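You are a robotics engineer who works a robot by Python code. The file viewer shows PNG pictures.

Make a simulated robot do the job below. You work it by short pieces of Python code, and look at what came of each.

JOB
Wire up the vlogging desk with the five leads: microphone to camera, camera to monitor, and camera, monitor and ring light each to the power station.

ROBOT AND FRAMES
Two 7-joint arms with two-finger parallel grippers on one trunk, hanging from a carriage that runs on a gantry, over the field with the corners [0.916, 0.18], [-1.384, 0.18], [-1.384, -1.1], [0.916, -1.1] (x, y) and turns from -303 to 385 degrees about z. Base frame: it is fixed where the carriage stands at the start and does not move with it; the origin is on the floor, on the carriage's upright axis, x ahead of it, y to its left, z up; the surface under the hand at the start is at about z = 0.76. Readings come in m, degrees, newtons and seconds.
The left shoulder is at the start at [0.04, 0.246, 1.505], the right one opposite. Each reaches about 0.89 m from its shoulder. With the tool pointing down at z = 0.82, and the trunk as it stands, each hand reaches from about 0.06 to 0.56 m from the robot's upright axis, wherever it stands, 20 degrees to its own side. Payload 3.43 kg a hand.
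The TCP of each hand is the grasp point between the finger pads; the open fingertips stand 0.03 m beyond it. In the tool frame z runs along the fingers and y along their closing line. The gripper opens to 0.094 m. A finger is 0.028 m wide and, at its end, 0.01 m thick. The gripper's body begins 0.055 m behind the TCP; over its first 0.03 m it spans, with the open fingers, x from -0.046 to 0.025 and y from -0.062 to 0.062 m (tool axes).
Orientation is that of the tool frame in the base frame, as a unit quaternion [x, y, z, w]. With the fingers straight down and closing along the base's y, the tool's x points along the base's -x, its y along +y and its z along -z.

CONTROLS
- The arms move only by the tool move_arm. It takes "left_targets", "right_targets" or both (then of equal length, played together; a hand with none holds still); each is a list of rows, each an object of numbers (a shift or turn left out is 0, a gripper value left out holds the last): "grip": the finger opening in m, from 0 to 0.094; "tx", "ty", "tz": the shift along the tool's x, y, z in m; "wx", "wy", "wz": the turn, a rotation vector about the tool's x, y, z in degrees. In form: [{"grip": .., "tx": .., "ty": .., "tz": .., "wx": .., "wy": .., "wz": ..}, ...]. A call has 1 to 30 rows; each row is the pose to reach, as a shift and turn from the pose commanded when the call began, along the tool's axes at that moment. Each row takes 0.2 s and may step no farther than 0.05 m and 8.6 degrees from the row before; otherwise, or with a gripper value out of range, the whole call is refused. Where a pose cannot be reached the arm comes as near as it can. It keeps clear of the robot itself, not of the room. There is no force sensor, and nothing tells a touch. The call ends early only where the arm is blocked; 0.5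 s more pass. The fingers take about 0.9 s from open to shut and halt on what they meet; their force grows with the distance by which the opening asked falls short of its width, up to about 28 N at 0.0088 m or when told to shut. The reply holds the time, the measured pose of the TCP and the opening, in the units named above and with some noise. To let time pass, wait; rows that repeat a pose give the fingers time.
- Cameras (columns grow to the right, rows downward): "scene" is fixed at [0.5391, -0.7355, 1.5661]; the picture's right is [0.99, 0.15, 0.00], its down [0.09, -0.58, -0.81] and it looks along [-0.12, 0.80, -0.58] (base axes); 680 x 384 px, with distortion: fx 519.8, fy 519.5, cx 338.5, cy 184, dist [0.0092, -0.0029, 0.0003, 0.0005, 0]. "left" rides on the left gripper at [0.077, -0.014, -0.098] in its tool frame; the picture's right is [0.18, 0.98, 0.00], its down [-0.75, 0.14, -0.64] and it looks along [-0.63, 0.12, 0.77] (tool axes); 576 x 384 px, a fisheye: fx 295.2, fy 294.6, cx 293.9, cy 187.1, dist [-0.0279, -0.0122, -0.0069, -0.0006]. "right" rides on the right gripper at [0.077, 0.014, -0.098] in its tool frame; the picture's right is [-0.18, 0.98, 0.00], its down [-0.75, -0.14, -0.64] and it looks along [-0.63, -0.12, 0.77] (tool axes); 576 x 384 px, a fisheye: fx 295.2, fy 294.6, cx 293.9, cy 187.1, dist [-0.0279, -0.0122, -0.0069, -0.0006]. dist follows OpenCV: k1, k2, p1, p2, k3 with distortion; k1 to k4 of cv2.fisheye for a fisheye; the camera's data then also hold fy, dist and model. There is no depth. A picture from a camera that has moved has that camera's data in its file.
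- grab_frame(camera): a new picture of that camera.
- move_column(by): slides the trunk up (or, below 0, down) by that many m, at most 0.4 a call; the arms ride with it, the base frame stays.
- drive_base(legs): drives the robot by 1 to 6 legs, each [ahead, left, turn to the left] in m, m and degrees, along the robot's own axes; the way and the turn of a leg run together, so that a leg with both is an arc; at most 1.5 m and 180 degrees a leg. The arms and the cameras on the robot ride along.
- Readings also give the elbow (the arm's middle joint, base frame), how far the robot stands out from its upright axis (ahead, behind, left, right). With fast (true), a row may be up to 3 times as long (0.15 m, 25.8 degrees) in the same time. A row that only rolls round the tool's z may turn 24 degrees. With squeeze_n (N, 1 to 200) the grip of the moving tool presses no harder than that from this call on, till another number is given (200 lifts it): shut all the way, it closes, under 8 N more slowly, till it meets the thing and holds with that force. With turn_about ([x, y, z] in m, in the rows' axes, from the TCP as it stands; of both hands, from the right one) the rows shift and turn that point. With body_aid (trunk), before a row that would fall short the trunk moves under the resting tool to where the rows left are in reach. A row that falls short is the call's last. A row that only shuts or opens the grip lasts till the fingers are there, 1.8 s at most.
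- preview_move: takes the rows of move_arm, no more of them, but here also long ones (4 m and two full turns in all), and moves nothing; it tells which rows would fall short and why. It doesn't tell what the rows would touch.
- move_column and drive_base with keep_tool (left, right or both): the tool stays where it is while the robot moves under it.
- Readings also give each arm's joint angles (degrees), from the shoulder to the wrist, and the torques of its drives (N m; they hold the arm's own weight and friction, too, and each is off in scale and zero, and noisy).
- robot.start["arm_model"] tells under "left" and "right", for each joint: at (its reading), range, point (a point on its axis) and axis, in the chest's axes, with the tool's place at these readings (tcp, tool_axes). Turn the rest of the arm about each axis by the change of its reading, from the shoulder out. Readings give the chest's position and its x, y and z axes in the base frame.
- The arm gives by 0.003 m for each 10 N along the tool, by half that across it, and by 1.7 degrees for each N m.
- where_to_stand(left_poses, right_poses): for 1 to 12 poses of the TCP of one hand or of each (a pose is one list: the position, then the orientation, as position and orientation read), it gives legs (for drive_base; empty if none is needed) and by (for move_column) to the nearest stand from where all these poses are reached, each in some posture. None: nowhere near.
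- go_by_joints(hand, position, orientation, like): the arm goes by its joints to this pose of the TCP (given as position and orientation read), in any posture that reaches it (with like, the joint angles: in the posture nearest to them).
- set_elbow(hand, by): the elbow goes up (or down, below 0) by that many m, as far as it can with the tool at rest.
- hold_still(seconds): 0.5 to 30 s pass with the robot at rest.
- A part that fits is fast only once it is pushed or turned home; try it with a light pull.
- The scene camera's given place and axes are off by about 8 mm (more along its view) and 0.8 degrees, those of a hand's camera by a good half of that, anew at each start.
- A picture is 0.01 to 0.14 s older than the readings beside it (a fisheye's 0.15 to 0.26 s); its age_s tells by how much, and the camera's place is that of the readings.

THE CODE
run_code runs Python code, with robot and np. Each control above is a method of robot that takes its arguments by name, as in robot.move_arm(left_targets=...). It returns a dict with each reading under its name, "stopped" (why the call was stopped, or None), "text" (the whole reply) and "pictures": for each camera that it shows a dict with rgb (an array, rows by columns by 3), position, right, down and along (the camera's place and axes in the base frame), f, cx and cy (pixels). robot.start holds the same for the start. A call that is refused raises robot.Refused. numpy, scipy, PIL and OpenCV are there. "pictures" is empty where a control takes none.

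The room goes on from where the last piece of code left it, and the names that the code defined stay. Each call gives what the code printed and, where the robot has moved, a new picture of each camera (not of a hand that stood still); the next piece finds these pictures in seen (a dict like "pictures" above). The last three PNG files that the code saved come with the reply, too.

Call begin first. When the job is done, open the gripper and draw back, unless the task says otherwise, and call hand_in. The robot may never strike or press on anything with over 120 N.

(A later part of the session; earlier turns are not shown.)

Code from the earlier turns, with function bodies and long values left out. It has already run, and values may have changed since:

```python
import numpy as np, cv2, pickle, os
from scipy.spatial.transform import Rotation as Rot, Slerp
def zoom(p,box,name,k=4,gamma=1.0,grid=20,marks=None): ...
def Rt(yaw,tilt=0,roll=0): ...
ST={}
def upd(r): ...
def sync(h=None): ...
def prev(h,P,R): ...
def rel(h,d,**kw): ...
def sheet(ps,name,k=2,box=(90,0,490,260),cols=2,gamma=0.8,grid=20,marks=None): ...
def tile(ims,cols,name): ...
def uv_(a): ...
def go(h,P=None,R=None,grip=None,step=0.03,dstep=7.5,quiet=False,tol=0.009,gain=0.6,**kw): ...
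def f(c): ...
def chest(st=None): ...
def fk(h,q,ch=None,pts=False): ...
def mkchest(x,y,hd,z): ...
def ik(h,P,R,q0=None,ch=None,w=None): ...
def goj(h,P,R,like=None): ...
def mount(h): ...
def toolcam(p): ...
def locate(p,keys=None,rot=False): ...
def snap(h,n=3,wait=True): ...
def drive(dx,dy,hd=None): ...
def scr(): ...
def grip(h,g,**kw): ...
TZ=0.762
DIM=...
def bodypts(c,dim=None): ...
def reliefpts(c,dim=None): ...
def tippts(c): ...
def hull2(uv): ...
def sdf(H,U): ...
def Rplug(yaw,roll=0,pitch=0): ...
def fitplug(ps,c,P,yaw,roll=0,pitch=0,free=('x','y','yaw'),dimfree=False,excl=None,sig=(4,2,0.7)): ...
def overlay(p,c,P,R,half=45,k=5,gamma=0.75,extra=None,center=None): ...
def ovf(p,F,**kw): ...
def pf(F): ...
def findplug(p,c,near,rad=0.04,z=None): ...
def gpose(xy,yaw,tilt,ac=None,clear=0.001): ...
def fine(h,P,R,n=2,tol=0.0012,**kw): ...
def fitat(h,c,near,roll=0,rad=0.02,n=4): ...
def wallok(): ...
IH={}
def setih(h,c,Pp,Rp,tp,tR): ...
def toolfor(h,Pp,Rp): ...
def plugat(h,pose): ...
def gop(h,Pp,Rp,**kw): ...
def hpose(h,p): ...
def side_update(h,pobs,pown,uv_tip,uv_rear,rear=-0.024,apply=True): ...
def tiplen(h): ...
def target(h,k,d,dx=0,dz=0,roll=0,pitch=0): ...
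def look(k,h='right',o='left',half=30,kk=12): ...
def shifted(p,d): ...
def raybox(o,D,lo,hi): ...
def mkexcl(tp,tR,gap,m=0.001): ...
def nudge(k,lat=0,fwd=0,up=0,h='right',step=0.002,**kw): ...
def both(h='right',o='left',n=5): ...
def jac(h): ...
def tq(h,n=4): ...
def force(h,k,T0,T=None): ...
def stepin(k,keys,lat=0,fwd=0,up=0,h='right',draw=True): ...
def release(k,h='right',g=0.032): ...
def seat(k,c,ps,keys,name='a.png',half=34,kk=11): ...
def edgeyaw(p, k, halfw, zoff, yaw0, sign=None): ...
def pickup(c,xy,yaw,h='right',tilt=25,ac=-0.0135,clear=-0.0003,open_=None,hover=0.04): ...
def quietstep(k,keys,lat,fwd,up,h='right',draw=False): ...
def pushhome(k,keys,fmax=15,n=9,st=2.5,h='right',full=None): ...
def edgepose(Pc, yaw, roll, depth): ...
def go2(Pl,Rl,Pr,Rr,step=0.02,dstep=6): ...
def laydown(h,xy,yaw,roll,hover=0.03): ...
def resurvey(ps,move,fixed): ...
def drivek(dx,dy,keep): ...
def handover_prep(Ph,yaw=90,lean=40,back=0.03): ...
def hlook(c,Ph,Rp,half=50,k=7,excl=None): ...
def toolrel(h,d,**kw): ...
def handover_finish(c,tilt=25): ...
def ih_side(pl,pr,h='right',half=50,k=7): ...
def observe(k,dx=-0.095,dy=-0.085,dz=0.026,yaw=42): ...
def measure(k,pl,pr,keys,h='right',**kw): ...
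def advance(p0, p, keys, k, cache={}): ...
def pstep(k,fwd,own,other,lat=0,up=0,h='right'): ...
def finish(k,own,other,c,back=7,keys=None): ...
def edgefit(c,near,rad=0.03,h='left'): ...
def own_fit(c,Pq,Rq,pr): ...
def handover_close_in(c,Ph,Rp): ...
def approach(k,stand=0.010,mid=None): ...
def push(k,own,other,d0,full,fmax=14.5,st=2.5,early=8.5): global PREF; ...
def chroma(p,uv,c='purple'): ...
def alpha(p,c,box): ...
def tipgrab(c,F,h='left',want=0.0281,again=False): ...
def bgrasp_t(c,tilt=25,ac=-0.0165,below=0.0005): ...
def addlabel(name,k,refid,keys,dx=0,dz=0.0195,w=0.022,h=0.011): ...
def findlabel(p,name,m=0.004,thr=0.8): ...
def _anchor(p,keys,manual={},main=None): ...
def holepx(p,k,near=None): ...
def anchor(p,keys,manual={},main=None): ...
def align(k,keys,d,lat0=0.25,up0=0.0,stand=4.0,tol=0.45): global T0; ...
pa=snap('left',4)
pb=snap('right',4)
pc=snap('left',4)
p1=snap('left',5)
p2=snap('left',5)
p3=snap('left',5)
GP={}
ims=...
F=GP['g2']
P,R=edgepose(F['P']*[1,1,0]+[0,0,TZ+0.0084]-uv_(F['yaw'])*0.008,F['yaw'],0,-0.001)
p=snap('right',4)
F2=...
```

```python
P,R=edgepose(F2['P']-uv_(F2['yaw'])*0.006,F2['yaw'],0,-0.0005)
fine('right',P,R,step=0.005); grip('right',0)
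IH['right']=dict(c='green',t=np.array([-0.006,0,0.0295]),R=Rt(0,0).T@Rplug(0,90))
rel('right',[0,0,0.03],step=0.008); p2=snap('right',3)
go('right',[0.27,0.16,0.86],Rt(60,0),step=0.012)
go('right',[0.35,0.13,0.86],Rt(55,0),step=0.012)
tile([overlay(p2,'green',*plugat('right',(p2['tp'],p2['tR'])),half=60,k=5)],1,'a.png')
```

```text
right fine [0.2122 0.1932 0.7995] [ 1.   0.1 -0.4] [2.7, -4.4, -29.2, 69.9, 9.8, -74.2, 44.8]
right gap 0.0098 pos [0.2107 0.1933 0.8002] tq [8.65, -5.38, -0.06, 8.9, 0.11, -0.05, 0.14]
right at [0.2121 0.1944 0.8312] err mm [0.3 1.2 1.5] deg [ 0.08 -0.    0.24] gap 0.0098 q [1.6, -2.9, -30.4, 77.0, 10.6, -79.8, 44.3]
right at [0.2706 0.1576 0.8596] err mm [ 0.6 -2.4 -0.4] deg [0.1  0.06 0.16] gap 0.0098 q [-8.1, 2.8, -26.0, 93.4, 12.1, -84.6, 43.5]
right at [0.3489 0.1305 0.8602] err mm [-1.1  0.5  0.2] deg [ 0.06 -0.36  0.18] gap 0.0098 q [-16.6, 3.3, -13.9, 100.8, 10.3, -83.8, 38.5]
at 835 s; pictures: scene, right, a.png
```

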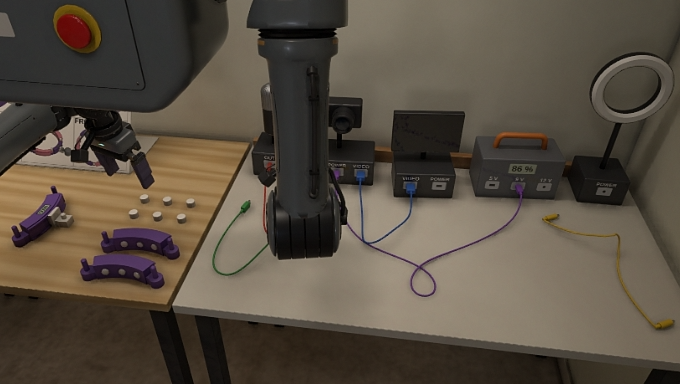

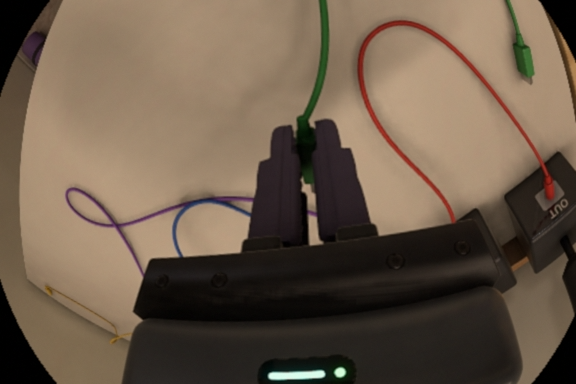

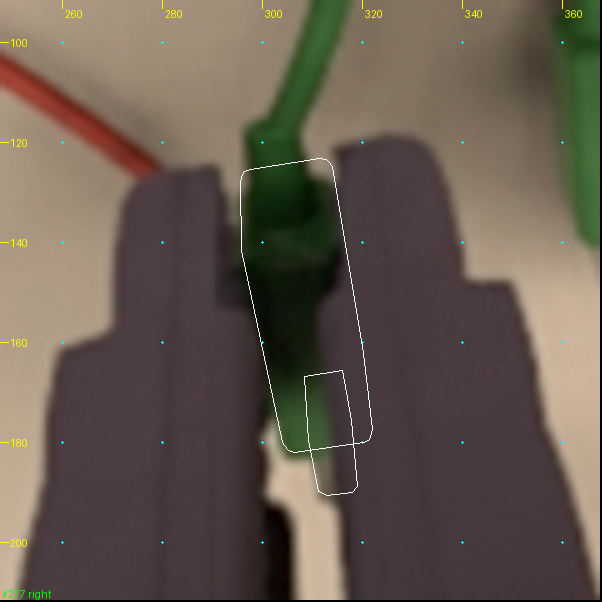

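```python
go('right',[0.39,0.11,0.88],Rt(65,0),step=0.012,quiet=True)
go('left',[0.12,0.18,0.90],Rt(64,0),grip=0.04,quiet=True)
go('left',[0.176,0.215,0.84],Rt(64,0),grip=0.032)
p,F=edgefit('green',[0.178,0.218],0.025)
P,R=edgepose(F['P'],F['yaw'],0,0.001)
go('left',P+[0,0,0.02],R,grip=0.028,quiet=True); fine('left',P,R,step=0.005); grip('left',0)
IH['left']=dict(c='green',t=np.array([0,0,0.028]),R=Rt(0,0).T@Rplug(0,90))
rel('left',[0,0,0.03],step=0.008); p2=snap('left',3)
tile([ovf(p,F),overlay(p2,'green',*plugat('left',(p2['tp'],p2['tR'])),half=45,k=5)],2,'a.png')
go2([0.18,0.15,0.93],Rt(85,0),[0.385,0.14,0.93],Rt(80,0))
```

```text
left at [0.1765 0.2129 0.8406] err mm [ 0.5 -2.1  0.6] deg [ 0.    0.   -0.24] gap 0.0319 q [14.1, -2.3, -36.9, 66.4, -32.0, -77.2, 42.0]
green [0.1793 0.2194 0.7704] yaw 76.1 roll 92.1 pitch 0.0 dim [27.3 16.8  9.9] rms 0.058
left fine [0.1798 0.2201 0.798 ] [ 0.5  0.7 -0.4] [17.1, -4.5, -39.4, 54.6, -21.8, -69.2, 46.1]
left gap 0.0099 pos [0.1797 0.22   0.7979] tq [12.44, -6.85, 1.16, 7.92, 0.05, -0.09, -0.01]
left at [0.1798 0.2204 0.8289] err mm [0.2 0.6 0.7] deg [ 0.03 -0.04  0.04] gap 0.0099 q [14.8, -4.0, -36.9, 62.6, -24.3, -75.5, 46.8]
left at [0.1815 0.1516 0.9333] [1.5 1.6 3.3] 0.0099 [-0.5, -3.0, -34.4, 94.7, -23.7, -96.7, 53.4]
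right at [0.3859 0.1411 0.9306] [0.9 1.1 0.6] 0.0098 [-17.4, 0.7, -3.3, 112.3, -4.1, -94.8, 17.0]
at 847 s; pictures: scene, right, left, a.png
```

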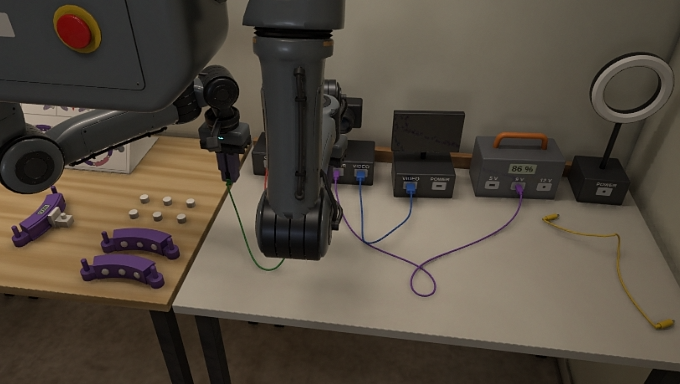

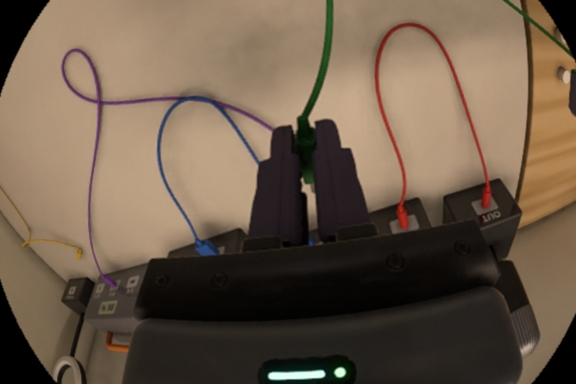

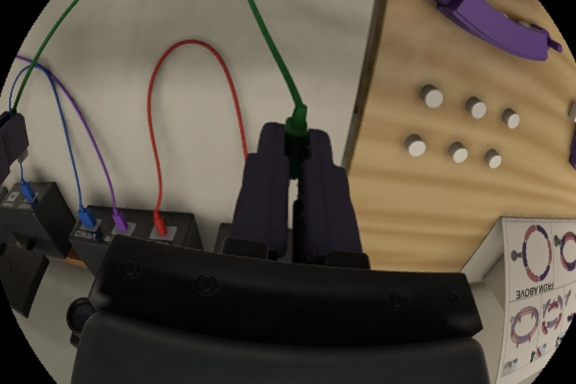

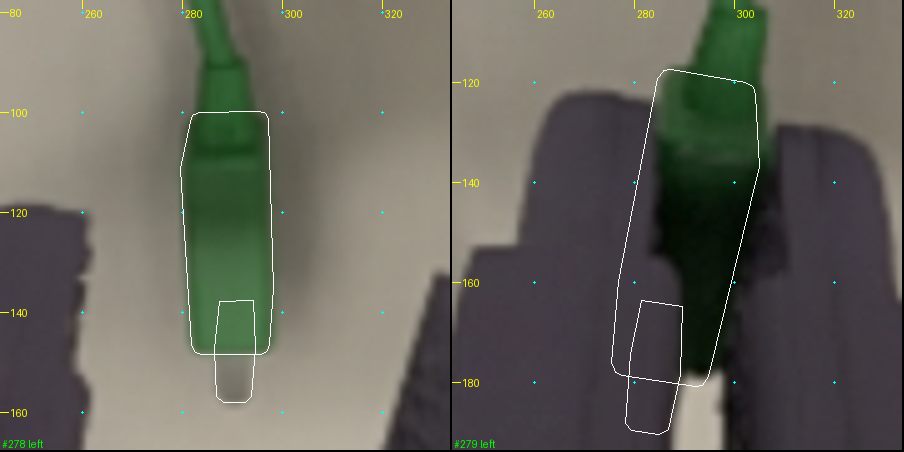

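```python
r=upd(robot.move_column(by=0.07)); sync()
go2([0.18,0.17,1.01],Rt(90,0),[0.385,0.17,1.01],Rt(85,0))
drive(0.42,0.0); wallok()
```

```text
left at [0.1813 0.1701 1.0106] [1.3 0.1 0.6] 0.0099 [1.3, -5.3, -31.3, 93.1, -27.4, -97.9, 59.1]
right at [0.3839 0.1713 1.008 ] [-1.1  1.3 -2. ] 0.0098 [-11.8, -0.6, -2.1, 109.0, -7.9, -97.6, 14.4]
base [0.5663, -0.1868, 89.3] None L [0.5905 0.1705 1.0114] R [0.793  0.1719 1.0091] [0.411, 0.094, 0.308, 0.304]
  right side at 0.870 elbow [0.8147, -0.19, 1.1826]
at 853 s; pictures: scene, right, left
```

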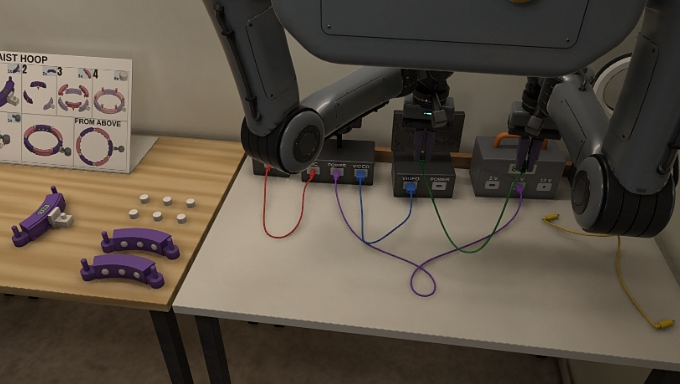

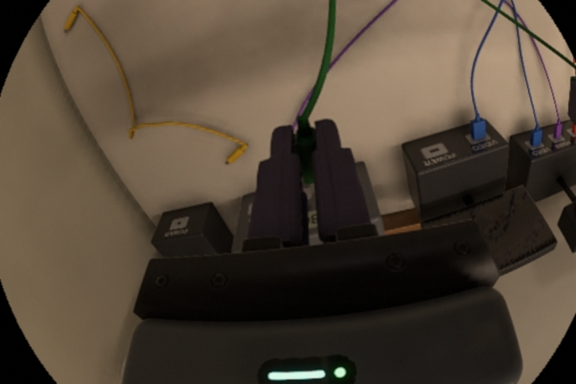

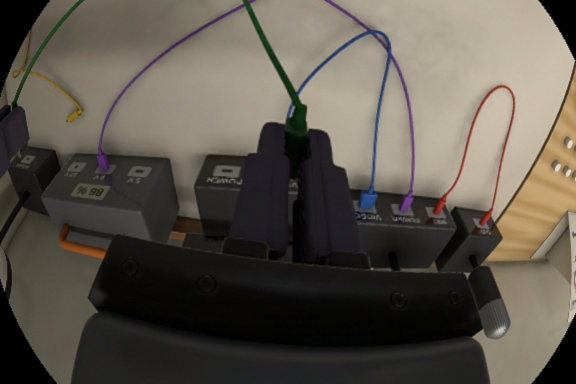

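```python
go2([0.57,0.10,0.98],Rt(90,0),[0.77,0.10,0.98],Rt(88,0))
r=upd(robot.move_column(by=-0.07)); sync()
go2([0.56,0.19,0.87],Rt(92,0),[0.745,0.215,0.84],Rt(88,0),step=0.015)
Pp=np.array([0.738,0.228,TZ+0.0084+0.0003]); R=Rt(88,0)
fine('right',Pp-R@IH['right']['t'],R,step=0.006); grip('right',0.024); upd(robot.hold_still(seconds=0.5))
rel('right',[0,0,0.04],step=0.008,quiet=True)
p1,F1=fitat('right','green',Pp[:2],90,0.03)
go('right',[0.84,0.17,0.93],Rt(90,15),grip=0.05)
Pp=np.array([0.628,0.205,TZ+0.0084+0.0003]); R=Rt(97,0)
go('left',Pp-R@IH['left']['t']+[0,-0.01,0.03],R,step=0.015,quiet=True)
fine('left',Pp-R@IH['left']['t'],R,step=0.006); grip('left',0.024); upd(robot.hold_still(seconds=0.5))
rel('left',[0,0,0.04],step=0.008,quiet=True)
p,F=edgefit('green',Pp[:2],0.03)
tile([ovf(p1,F1),ovf(p,F)],2,'a.png')
```

```text
left at [0.5683 0.1004 0.9805] [-1.7  0.4  0.5] 0.0099 [-6.8, 3.0, -36.8, 100.2, -26.3, -93.3, 63.5]
right at [0.7725 0.1011 0.9808] [2.5 1.1 0.8] 0.0098 [-23.1, 3.6, -8.1, 113.8, -7.9, -90.6, 18.2]
left at [0.5589 0.19   0.8678] [-1.1  0.  -2.2] 0.0099 [4.9, -0.6, -32.1, 81.1, -24.1, -85.2, 58.9]
right at [0.7442 0.2147 0.8411] [-0.8 -0.3  1.1] 0.0098 [-1.9, 1.4, -10.9, 84.0, -8.9, -81.5, 21.3]
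right fine [0.7388 0.2227 0.7988] [ 1.   0.7 -1.4] [2.0, 1.7, -13.8, 73.1, -7.1, -74.4, 21.7]
right gap 0.0238 pos [0.7383 0.2226 0.7987] tq [9.75, -0.94, 0.71, 8.46, 0.0, -0.04, 0.08]
green [0.7389 0.2301 0.7704] yaw 87.8 roll 90.0 pitch 0.0 dim [27.3 16.8  9.9] rms 0.072
right at [0.8375 0.1682 0.931 ] err mm [-2.5 -1.8  1. ] deg [-0.22  0.17 -0.06] gap 0.0502 q [-20.3, -1.0, 7.3, 113.7, -18.4, -78.2, 11.0]
left fine [0.6271 0.205  0.7986] [-0.9  0.  -0.1] [16.4, -8.9, -41.7, 52.0, -13.6, -69.5, 62.3]
left gap 0.0241 pos [0.6271 0.2051 0.7987] tq [12.01, -8.61, 0.74, 8.09, 0.01, -0.05, -0.01]
green [0.6263 0.205  0.7704] yaw 96.7 roll 88.2 pitch 0.0 dim [27.3 16.8  9.9] rms 0.062
at 874 s; pictures: scene, right, left, a.png
```

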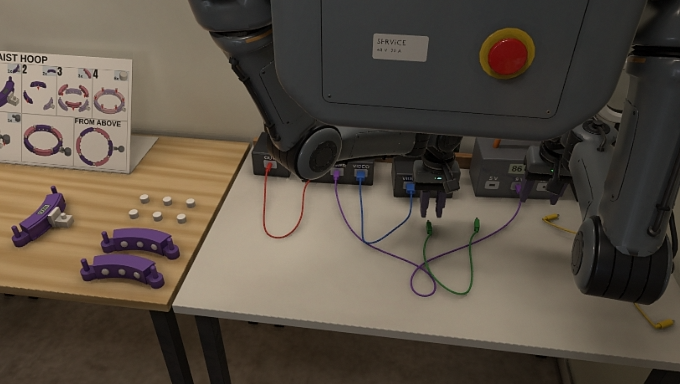

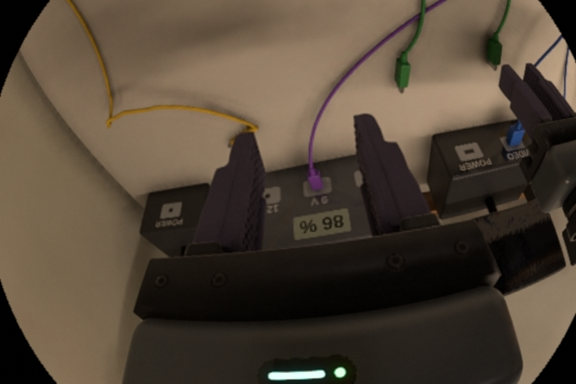

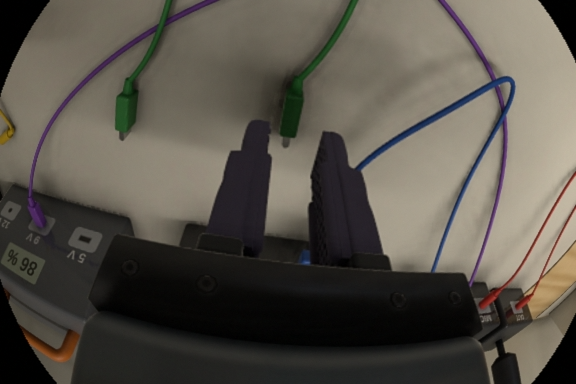

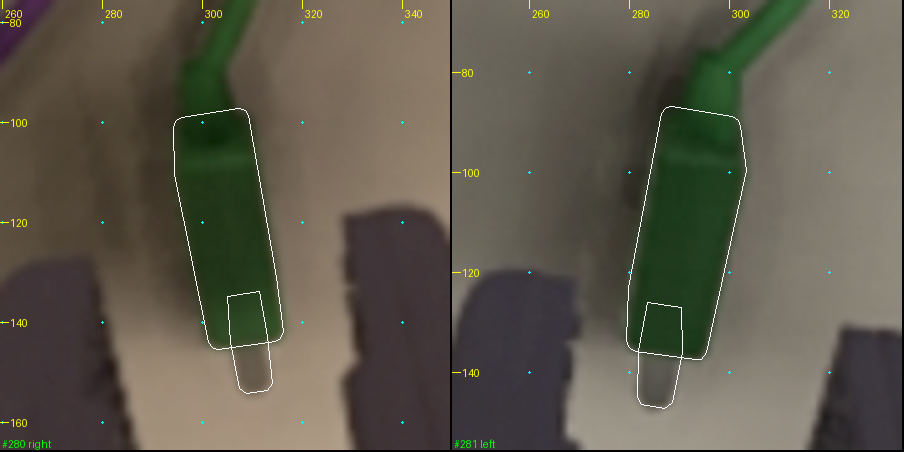

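```python
go('left',[0.60,0.20,0.86],Rt(88,0),grip=0.04,quiet=True)
go('right',[0.84,0.15,0.95],Rt(90,15),quiet=True)
drive(0.115,0.0); wallok()
go('left',[0.738,0.235,0.84],Rt(88,0),grip=0.04)
p,F=edgefit('green',[0.739,0.23],0.025)
tile([ovf(p,F)]+tipgrab('green',F,want=0.0284),3,'a.png')
```

```text
base [0.6841, -0.1851, 89.7] None L [0.7157 0.2003 0.8613] R [0.9571 0.1508 0.9488] [0.44, 0.131, 0.311, 0.326]
  right side at 1.010 elbow [0.9131, -0.2558, 1.1319]
left at [0.7406 0.2353 0.8401] err mm [2.6 0.3 0.1] deg [0.08 0.08 0.06] gap 0.04 q [18.5, -8.9, -38.4, 56.4, -18.8, -75.5, 55.9]
green [0.7383 0.2301 0.7704] yaw 86.7 roll 89.5 pitch 0.0 dim [27.3 16.8  9.9] rms 0.074
left fine [0.7407 0.258  0.7932] [ 0.8 -0.4  0.7] [30.2, -14.5, -40.8, 28.7, -19.5, -59.4, 56.5]
 err [0.5 0.8 0. ] yaw 86.6 z 0.7923
left gap 0.0034 pos [0.7406 0.258  0.7931] tq [15.25, -8.37, 1.09, 7.0, 0.03, -0.04, -0.03]
in hand [0.0288 0.0005 0.0231]
at 885 s; pictures: scene, right, left, a.png
```

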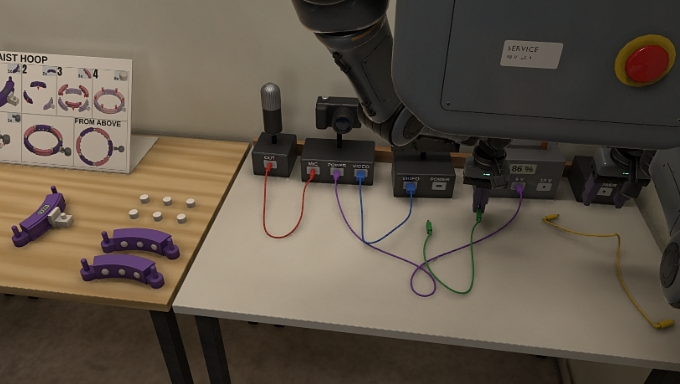

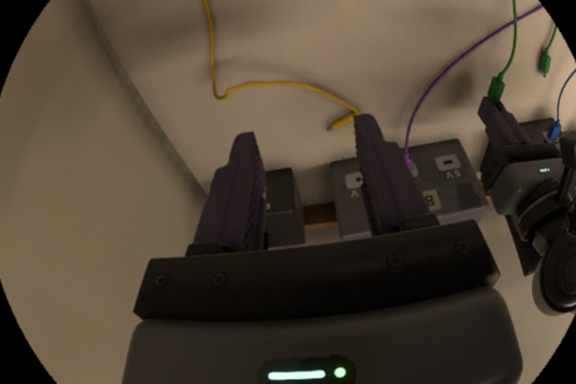

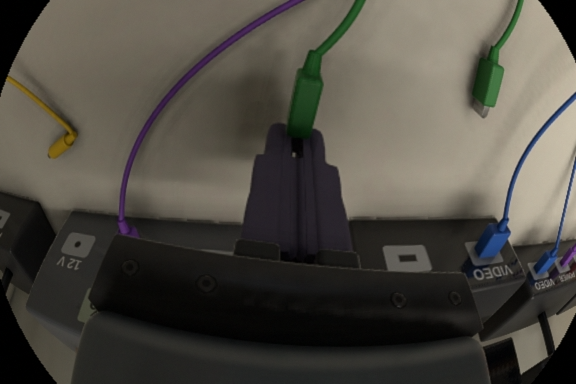

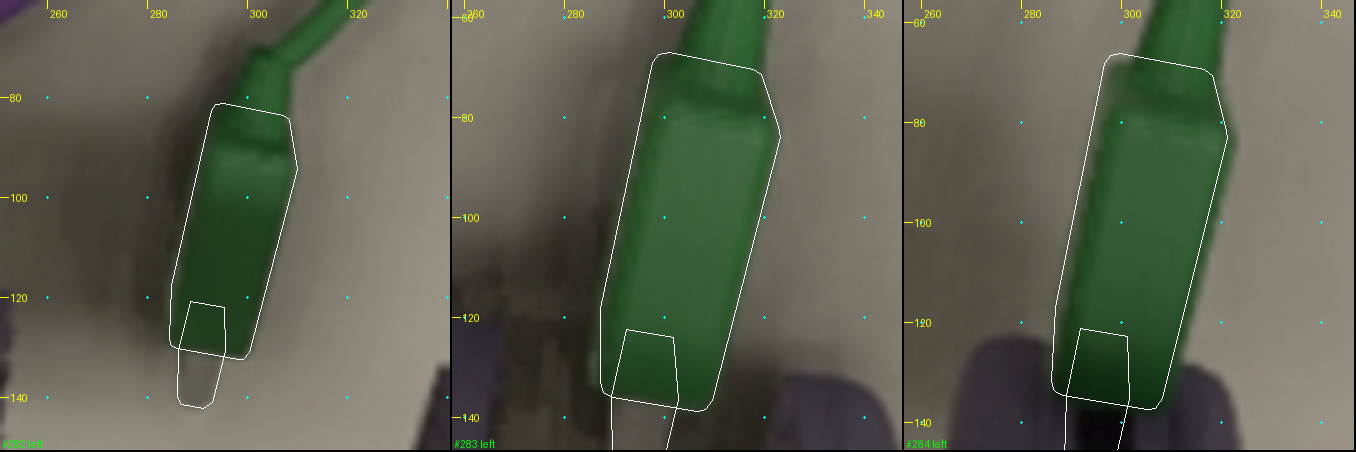

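```python
Ph,Rp,RB=handover_prep([0.69,0.18,0.87],yaw=90); wallok()
t=handover_close_in('green',Ph,Rp); wallok()
```

```text
left at [0.6754 0.2093 0.8858] err mm [-0.1  0.5 -2.2] deg [ 0.08 -0.13  0.03] gap 0.0034 q [8.7, 6.4, -16.4, 74.0, -68.7, -38.7, 81.3]
right at [0.7712 0.1246 0.9397] err mm [-1.8 -1.3  0.1] deg [-0.02  0.12 -0.21] gap 0.0326 q [-26.6, 9.1, -1.9, 108.2, -52.2, -24.3, 67.4]
every row is in reach
right at [0.7318 0.1499 0.9031] err mm [ 0.5 -1.4 -1.6] deg [-0.    0.07 -0.13] gap 0.0326 q [-20.7, 5.0, -6.9, 97.6, -46.0, -25.0, 60.5]
  right side at 1.012 elbow [0.9574, -0.2383, 1.1276]
green [0.6902 0.1823 0.8678] yaw 89.7 roll 50.0 pitch 1.6 dim [27.3 16.8  9.9] rms 0.097
plug in right tool [-4.6 -0.9 62.8] want [-3.3  0.  31. ] rot [-0.3 -1.5 -0.7]
own fit [-3.4 -1.  30.4] rms 0.109
  right side at 1.001 elbow [0.9435, -0.2185, 1.1196]
at 897 s; pictures: scene, right, left, a.png
```

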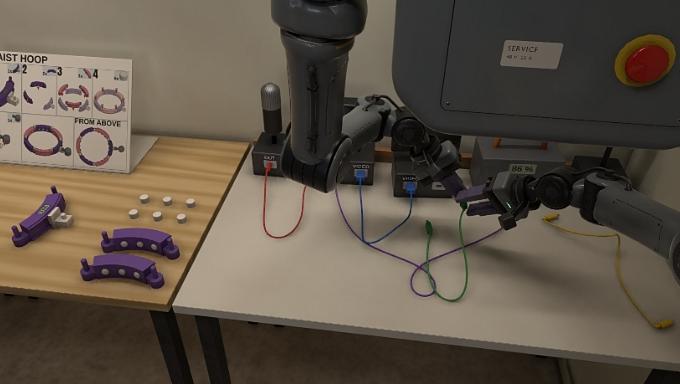

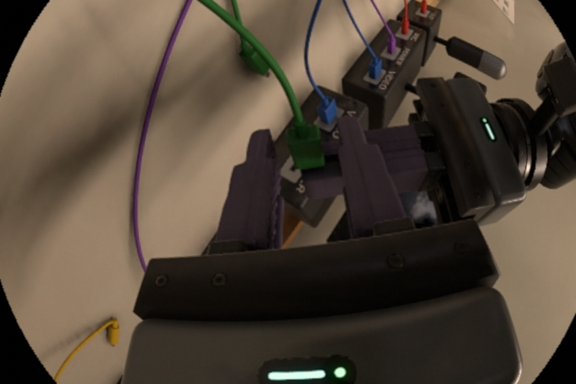

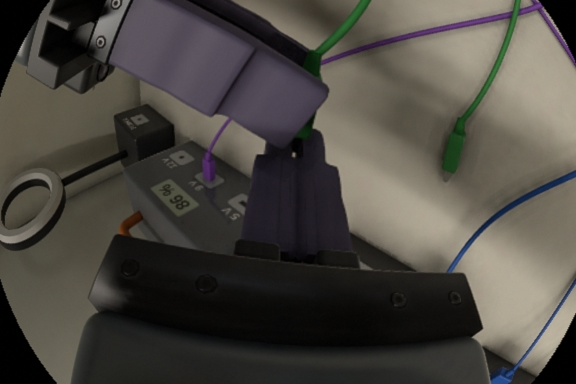

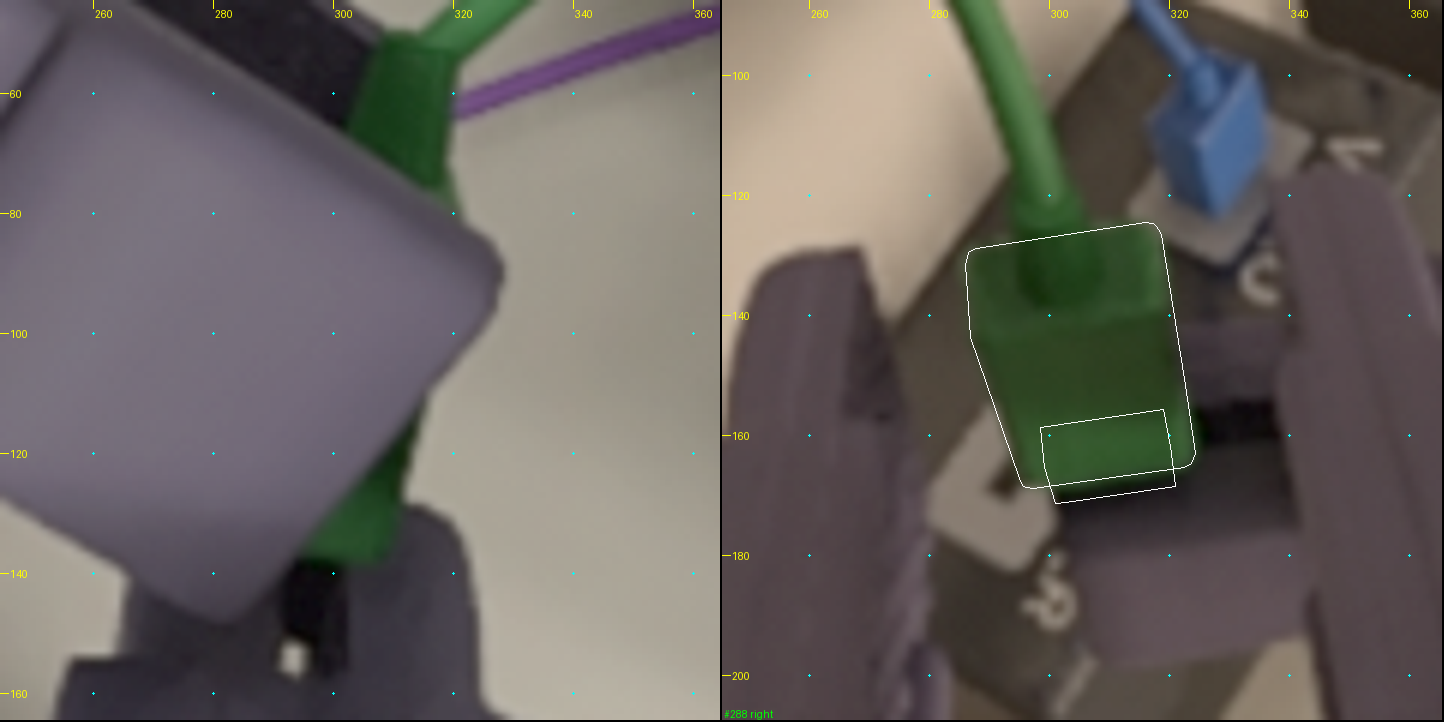

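```python
toolrel('right',[0,-0.0004,0],step=0.005)
handover_finish('green')
pl,pr=both(); ims=ih_side(pl,pr)
go('left',[0.53,0.14,0.95],Rt(60,25))
tile(ims,2,'a.png'); print(IH['right'], Rot.from_matrix(Rt(0,25)@IH['right']['R']).as_euler('ZYX',degrees=True))
```

```text
right gap 0.0158 pos [0.7112 0.1651 0.8871] tq [3.97, -2.49, -0.29, 9.22, -0.5, 0.99, 0.12]
left gap 0.0203 pos [0.6741 0.2096 0.8881] tq [11.29, -1.96, 1.58, 7.95, -0.14, 0.63, 0.02]
green [ 0.0016  0.0003 -0.0005] yaw 0.0 roll 0.0 pitch 1.3 dim [27.3 16.8  9.9] rms 0.145
[-0.0045 -0.0003  0.0332]
left at [0.5295 0.1379 0.9491] err mm [-0.5 -2.1 -0.9] deg [ 0.12 -0.02  0.02] gap 0.0935 q [-6.2, 44.0, -37.9, 120.4, -32.8, -55.8, 58.3]
{'c': 'green', 't': array([-0.0045, -0.0003,  0.0332]), 'R': array([[-0.916 , -0.    , -0.4013],
       [ 0.    ,  1.    ,  0.    ],
       [ 0.4013, -0.    , -0.916 ]])} [-0.     -1.3414  0.    ]
at 905 s; pictures: scene, right, left, a.png
```

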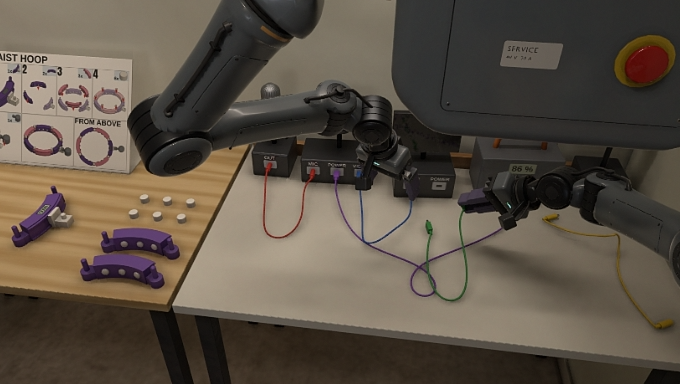

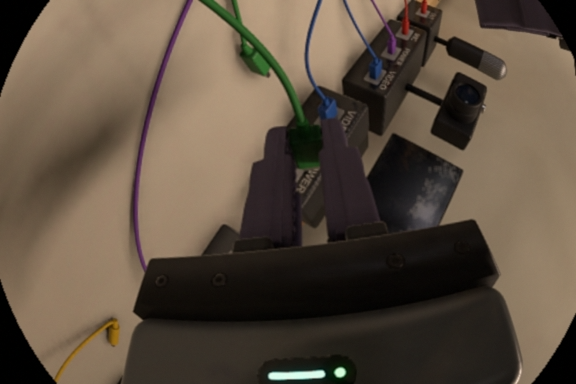

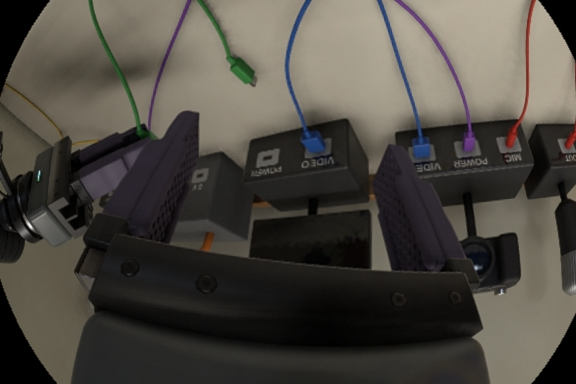

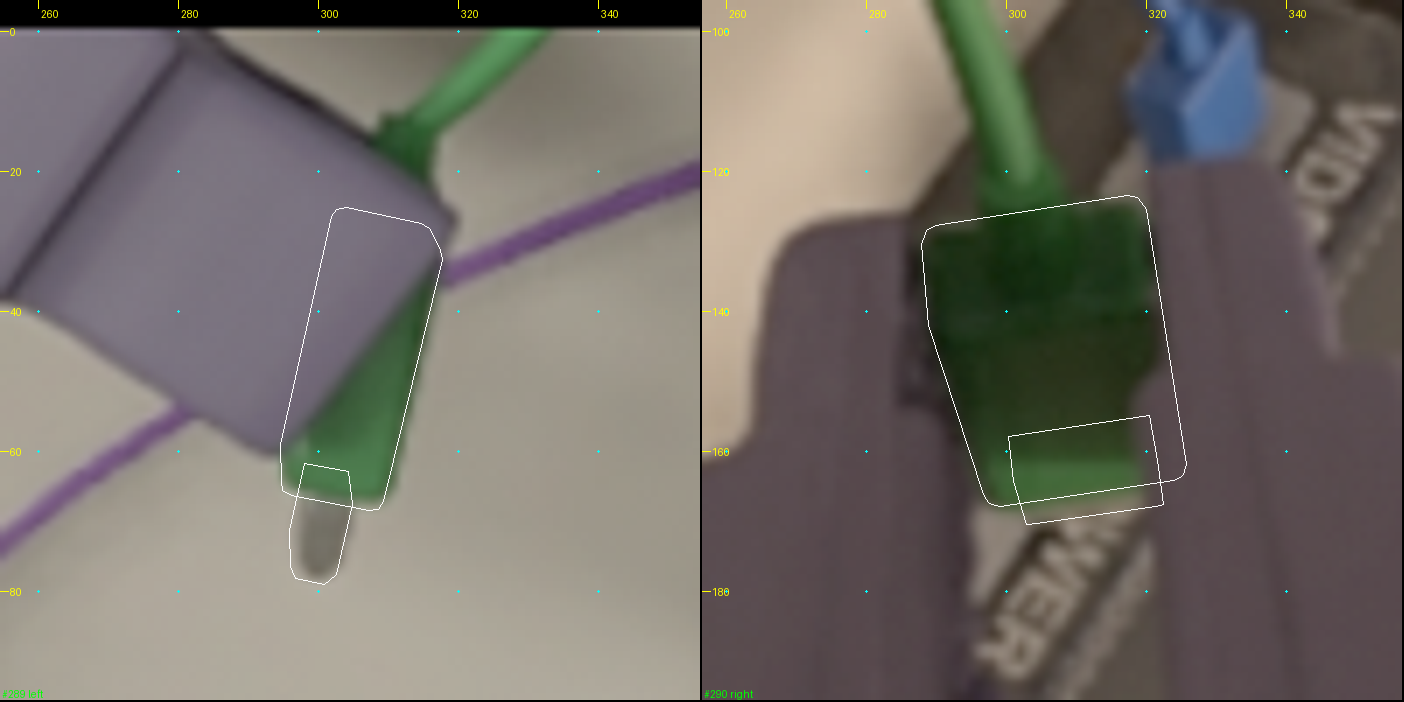

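```python
IH['right']['R']=Rt(0,25).T@Rplug(0,0,0.2); IH['right']['t']=np.array([-0.0038,-0.0003,0.0325])
approach('v5',0.016,[0.745,0.21,0.85]); wallok()
observe('v5',dx=-0.095,dy=-0.088,dz=0.03,yaw=42)
P5=['v12','L5','L9','L12']
pl,pr=both(n=8); d,F=measure('v5',pl,pr,P5,half=40,kk=10,free=('x','y','z','pitch'))
```

```text
right at [0.7468 0.1948 0.8767] err mm [ 0.7  1.8 -1.2] deg [ 0.2   0.14 -0.03] gap 0.0158 q [-1.6, 14.8, -49.9, 95.4, 22.5, -63.7, 25.3]
right at [0.7863 0.2795 0.8349] err mm [-0.2 -1.5  0.8] deg [-0.27 -0.37 -0.05] gap 0.0158 q [4.4, 8.1, -34.9, 77.8, 6.2, -55.6, 25.4]
right fine [0.7854 0.2968 0.8296] [ 0.3 -0.5 -0.5] [6.6, 6.7, -33.6, 73.8, 4.7, -53.5, 25.5]
  right side at 1.029 elbow [0.9564, -0.087, 1.1189]
left at [0.6957 0.2568 0.8293] err mm [ 2.3 -0.6 -2.9] deg [-0.02 -0.16  0.05] gap 0.0935 q [12.8, 16.1, -55.3, 73.9, -8.8, -28.2, 25.7]
  anchor left ['L5'] [ 0.1 -0.2 -0.3] res [[-0.0, -0.0]]
  anchor right ['v12', 'L9', 'L12'] [ 0.4 -0.2  0.4] res [[0.1, 0.0], [0.0, -0.1], [-0.1, 0.1]]
FIT tip lat,fwd,up [  0.7 -15.6   1.1] (by own camera+in-hand [  0.5 -17.3   0.3] ) yaw 0.1 pitch 1.9 roll 0.2 rms 0.132 inhand [-5.4 -0.5 33. ]
at 913 s; pictures: scene, right, left, a.png
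```

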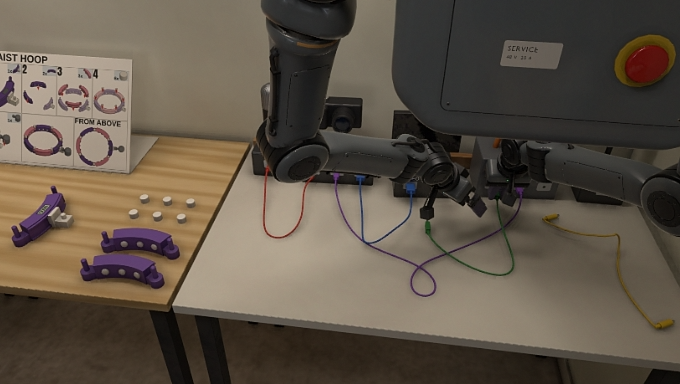

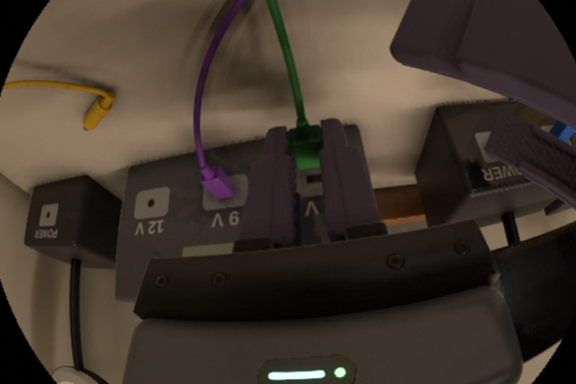

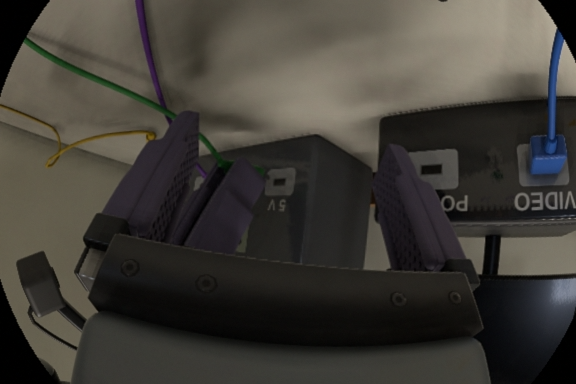

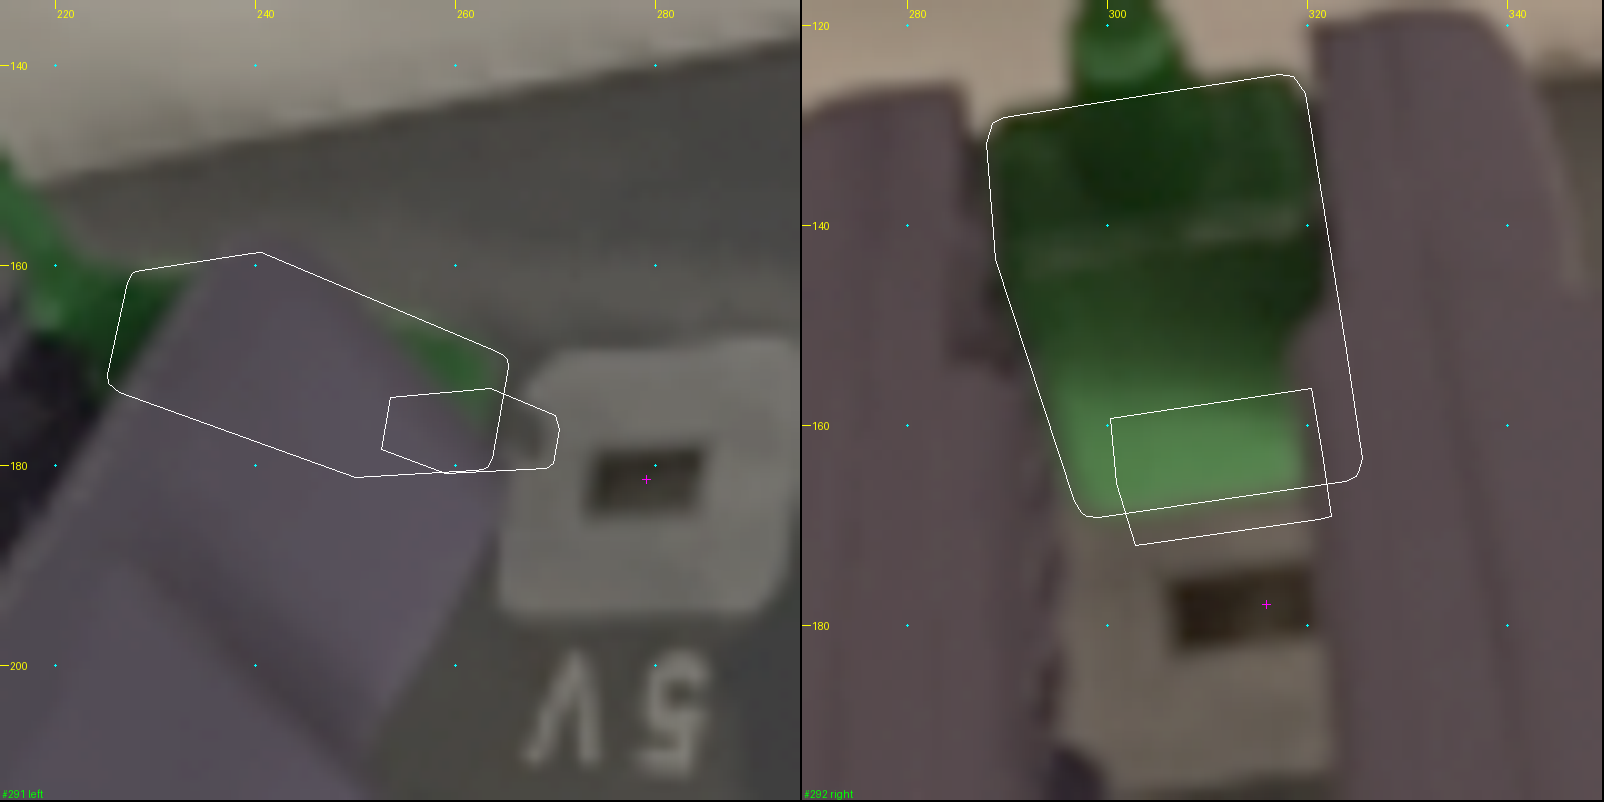

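```python
IH['right']['R']=Rt(0,25).T@Rplug(0,0,1.0)
d,F=measure('v5',pl,pr,P5,update=True,draw=False)
fine('right',*target('right','v5',0.012),step=0.004)
pl,pr=both(n=8); d,F=measure('v5',pl,pr,P5,update=True,draw=False)
d,ok=align('v5',P5,d,lat0=0.1,up0=0.1)
pl,pr=both(n=8); d,F=measure('v5',pl,pr,P5,half=30,kk=13); print(ok)
```

```text
anchor left ['L5'] [ 0.1 -0.2 -0.3] res [[-0.0, -0.0]]
  anchor right ['v12', 'L9', 'L12'] [ 0.4 -0.2  0.4] res [[0.1, 0.0], [0.0, -0.1], [-0.1, 0.1]]
FIT tip lat,fwd,up [  0.6 -15.9   0.9] (by own camera+in-hand [  0.5 -17.3   0.6] ) yaw 0.1 pitch 1.0 roll 0.2 rms 0.133 inhand [-5.2 -0.4 32.8]
right fine [0.785  0.2995 0.8295] [ 0.2 -0.8 -0.6] [7.3, 6.0, -32.9, 72.9, 3.7, -54.6, 25.4]
  anchor left ['L5'] [ 0.1 -0.1 -0.3] res [[-0.0, -0.0]]
  anchor right ['v12', 'L9', 'L12'] [ 0.  -0.1  0.4] res [[0.1, 0.1], [0.0, -0.1], [-0.1, 0.1]]
FIT tip lat,fwd,up [  0.5 -12.2   0.6] (by own camera+in-hand [  0.6 -12.1   0.5] ) yaw -0.0 pitch -0.1 roll 0.1 rms 0.145 inhand [-5.1 -0.4 32.7]
step 6.2 tip [ 0.4 -6.5 -0.3] F [-0.2  0.2 -0.2] tcp [0.7842 0.3074 0.8296]
step 2.5 tip [ 0.3 -4.5 -0.3] F [-0.  -0.3  0.7] tcp [0.7849 0.3085 0.83  ]
step 2.0 tip [-0.9 -2.7  1.1] F [-0.3 -0.3  0.8] tcp [0.7832 0.3099 0.83  ]
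step 0.2 tip [ 0.4 -2.6  0.9] F [-0.3 -0.2  0.2] tcp [0.7843 0.3108 0.8309]
step 0.1 tip [ 0.3 -2.2 -0.3] F [-0.2 -0.3  0.7] tcp [0.7846 0.3103 0.8295]
  anchor left ['v12'] [-0.1  0.1 -0.3] res [[0.0, -0.0]]
  anchor right ['v12', 'L9', 'L12'] [-0.2  0.3  0.2] res [[0.1, 0.1], [-0.0, -0.2], [-0.1, 0.1]]
FIT tip lat,fwd,up [ 0.3 -2.4 -0.3] (by own camera+in-hand [ 0.4 -1.8 -0.3] ) yaw -0.0 pitch -0.0 roll 0.1 rms 0.146 inhand [-4.6 -0.3 32.4]
True
at 927 s; pictures: scene, right, a.png
```

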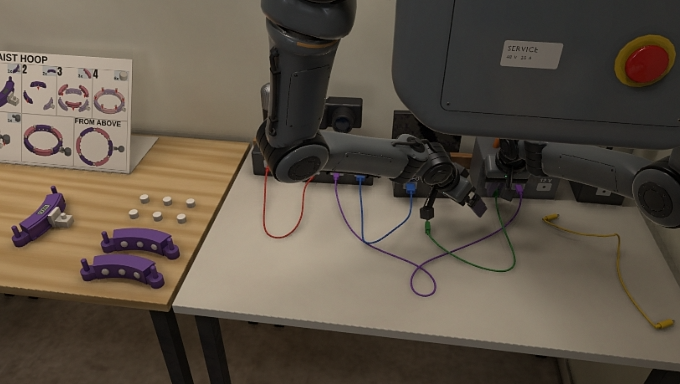

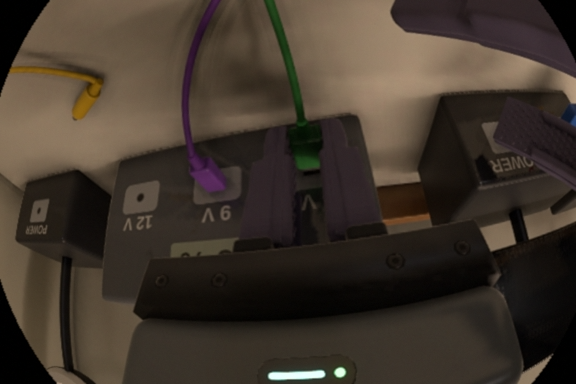

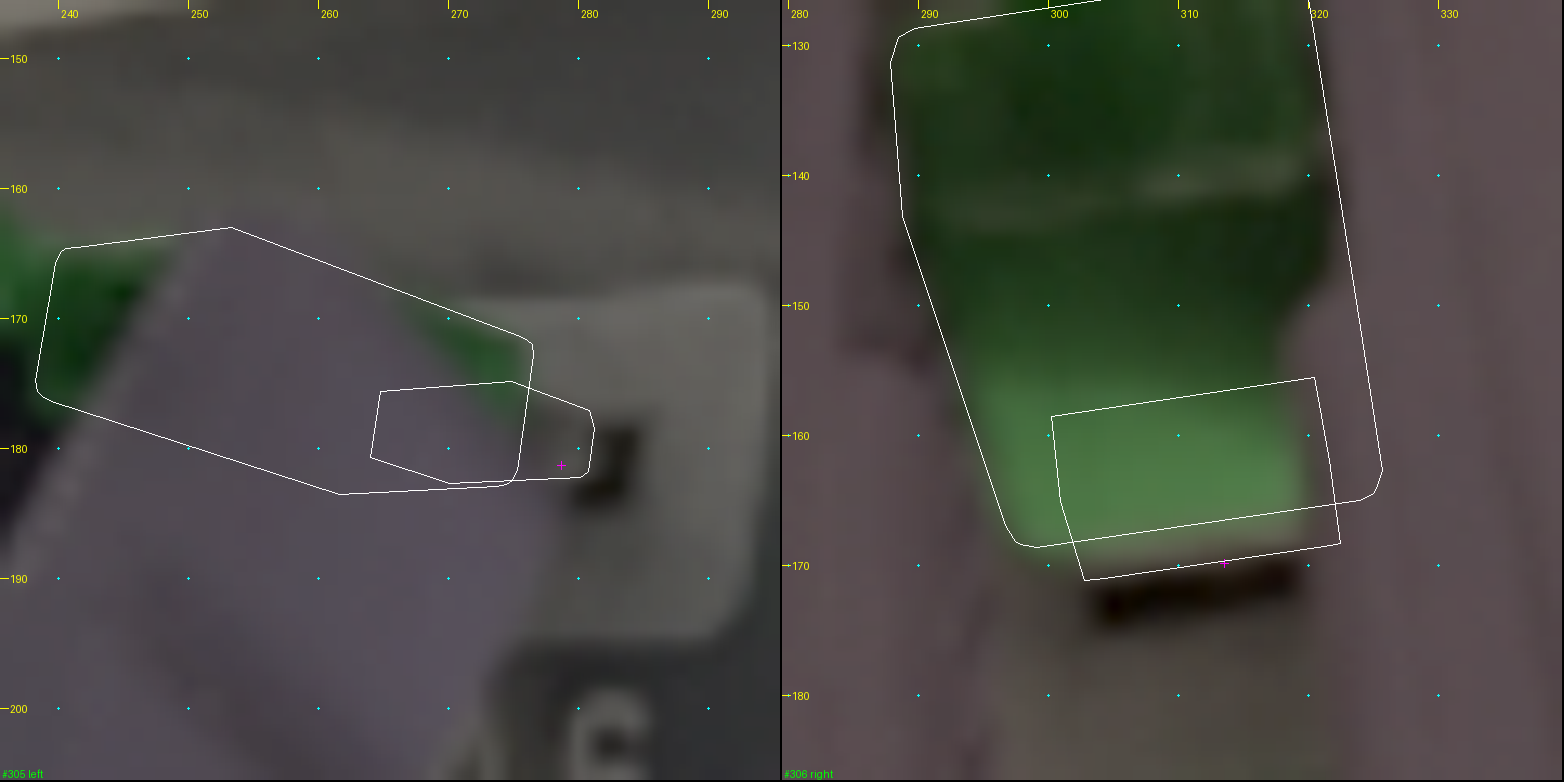

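```python
dep=push('v5',['v12','L9','L12'],['ring'],d[1]*1000,9,st=2.0,early=12)
pl,pr=both(); d,F=measure('v5',pl,pr,['v12','L9','L12'],half=30,kk=13)
```

```text
step 2.0 F [ 0.5  0.2 -1.3] tcp adv 3.0 rel device [('v12', 3.4, 0.1), ('L9', 3.6, 0.1), ('L12', 3.4, 0.0)] rel others [('ring', 3.3)]
step 2.0 F [ 0.5  2.3 -3.3] tcp adv 4.8 rel device [('v12', 4.2, 0.2), ('L9', 4.2, 0.2), ('L12', 4.2, 0.2)] rel others [('ring', 4.3)]
step 2.0 F [-0.4  4.5 -5.2] tcp adv 6.0 rel device [('v12', 5.0, 0.1), ('L9', 5.1, 0.1), ('L12', 5.0, 0.2)] rel others [('ring', 4.9)]
step 2.0 F [-0.7  5.7 -5.7] tcp adv 6.3 rel device [('v12', 5.5, 0.1), ('L9', 5.6, 0.1), ('L12', 5.5, 0.2)] rel others [('ring', 5.3)]
step 2.0 F [ 0.2  7.  -6.3] tcp adv 8.2 rel device [('v12', 7.2, 0.1), ('L9', 7.2, 0.1), ('L12', 7.2, 0.0)] rel others [('ring', 7.2)]
step 2.0 F [ 0.1  8.9 -7.3] tcp adv 8.5 rel device [('v12', 7.7, 0.1), ('L9', 7.8, 0.1), ('L12', 7.8, 0.0)] rel others [('ring', 7.8)]
step 2.0 F [-1.1 10.7 -8.3] tcp adv 8.7 rel device [('v12', 8.2, 0.1), ('L9', 8.6, 0.1), ('L12', 8.4, 0.2)] rel others [('ring', 8.2)]
step 2.0 F [ 0.1  8.1 -4.3] tcp adv 12.3 rel device [('v12', 12.3, 0.0), ('L9', 12.4, 0.1), ('L12', 12.4, 0.0)] rel others [('ring', 12.5)]
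step 2.0 F [ 0.3 12.1 -7.9] tcp adv 12.4 rel device [('v12', 12.2, 0.1), ('L9', 12.4, 0.2), ('L12', 12.4, 0.0)] rel others [('ring', 12.3)]
step 2.0 F [ -0.2  15.8 -10.3] tcp adv 12.8 rel device [('v12', 12.1, 0.4), ('L9', 12.2, 0.5), ('L12', 12.4, 0.4)] rel others [('ring', 12.4)]
depth 9.9 of 9.0
  anchor left ['v12', 'L12'] [ 0.1 -0.1  0.8] res [[0.1, 0.0], [-0.1, -0.0]]
  anchor right ['v12', 'L9', 'L12'] [ 0.  -0.2 -0.3] res [[0.1, 0.1], [0.0, -0.1], [-0.1, 0.1]]
FIT tip lat,fwd,up [ 0.1  9.6 -0.8] (by own camera+in-hand [ 0.2 10.1 -1. ] ) yaw 0.1 pitch -0.8 roll -0.0 rms 0.156 inhand [-4.8 -0.4 32.3]
at 947 s; pictures: scene, right, a.png
```

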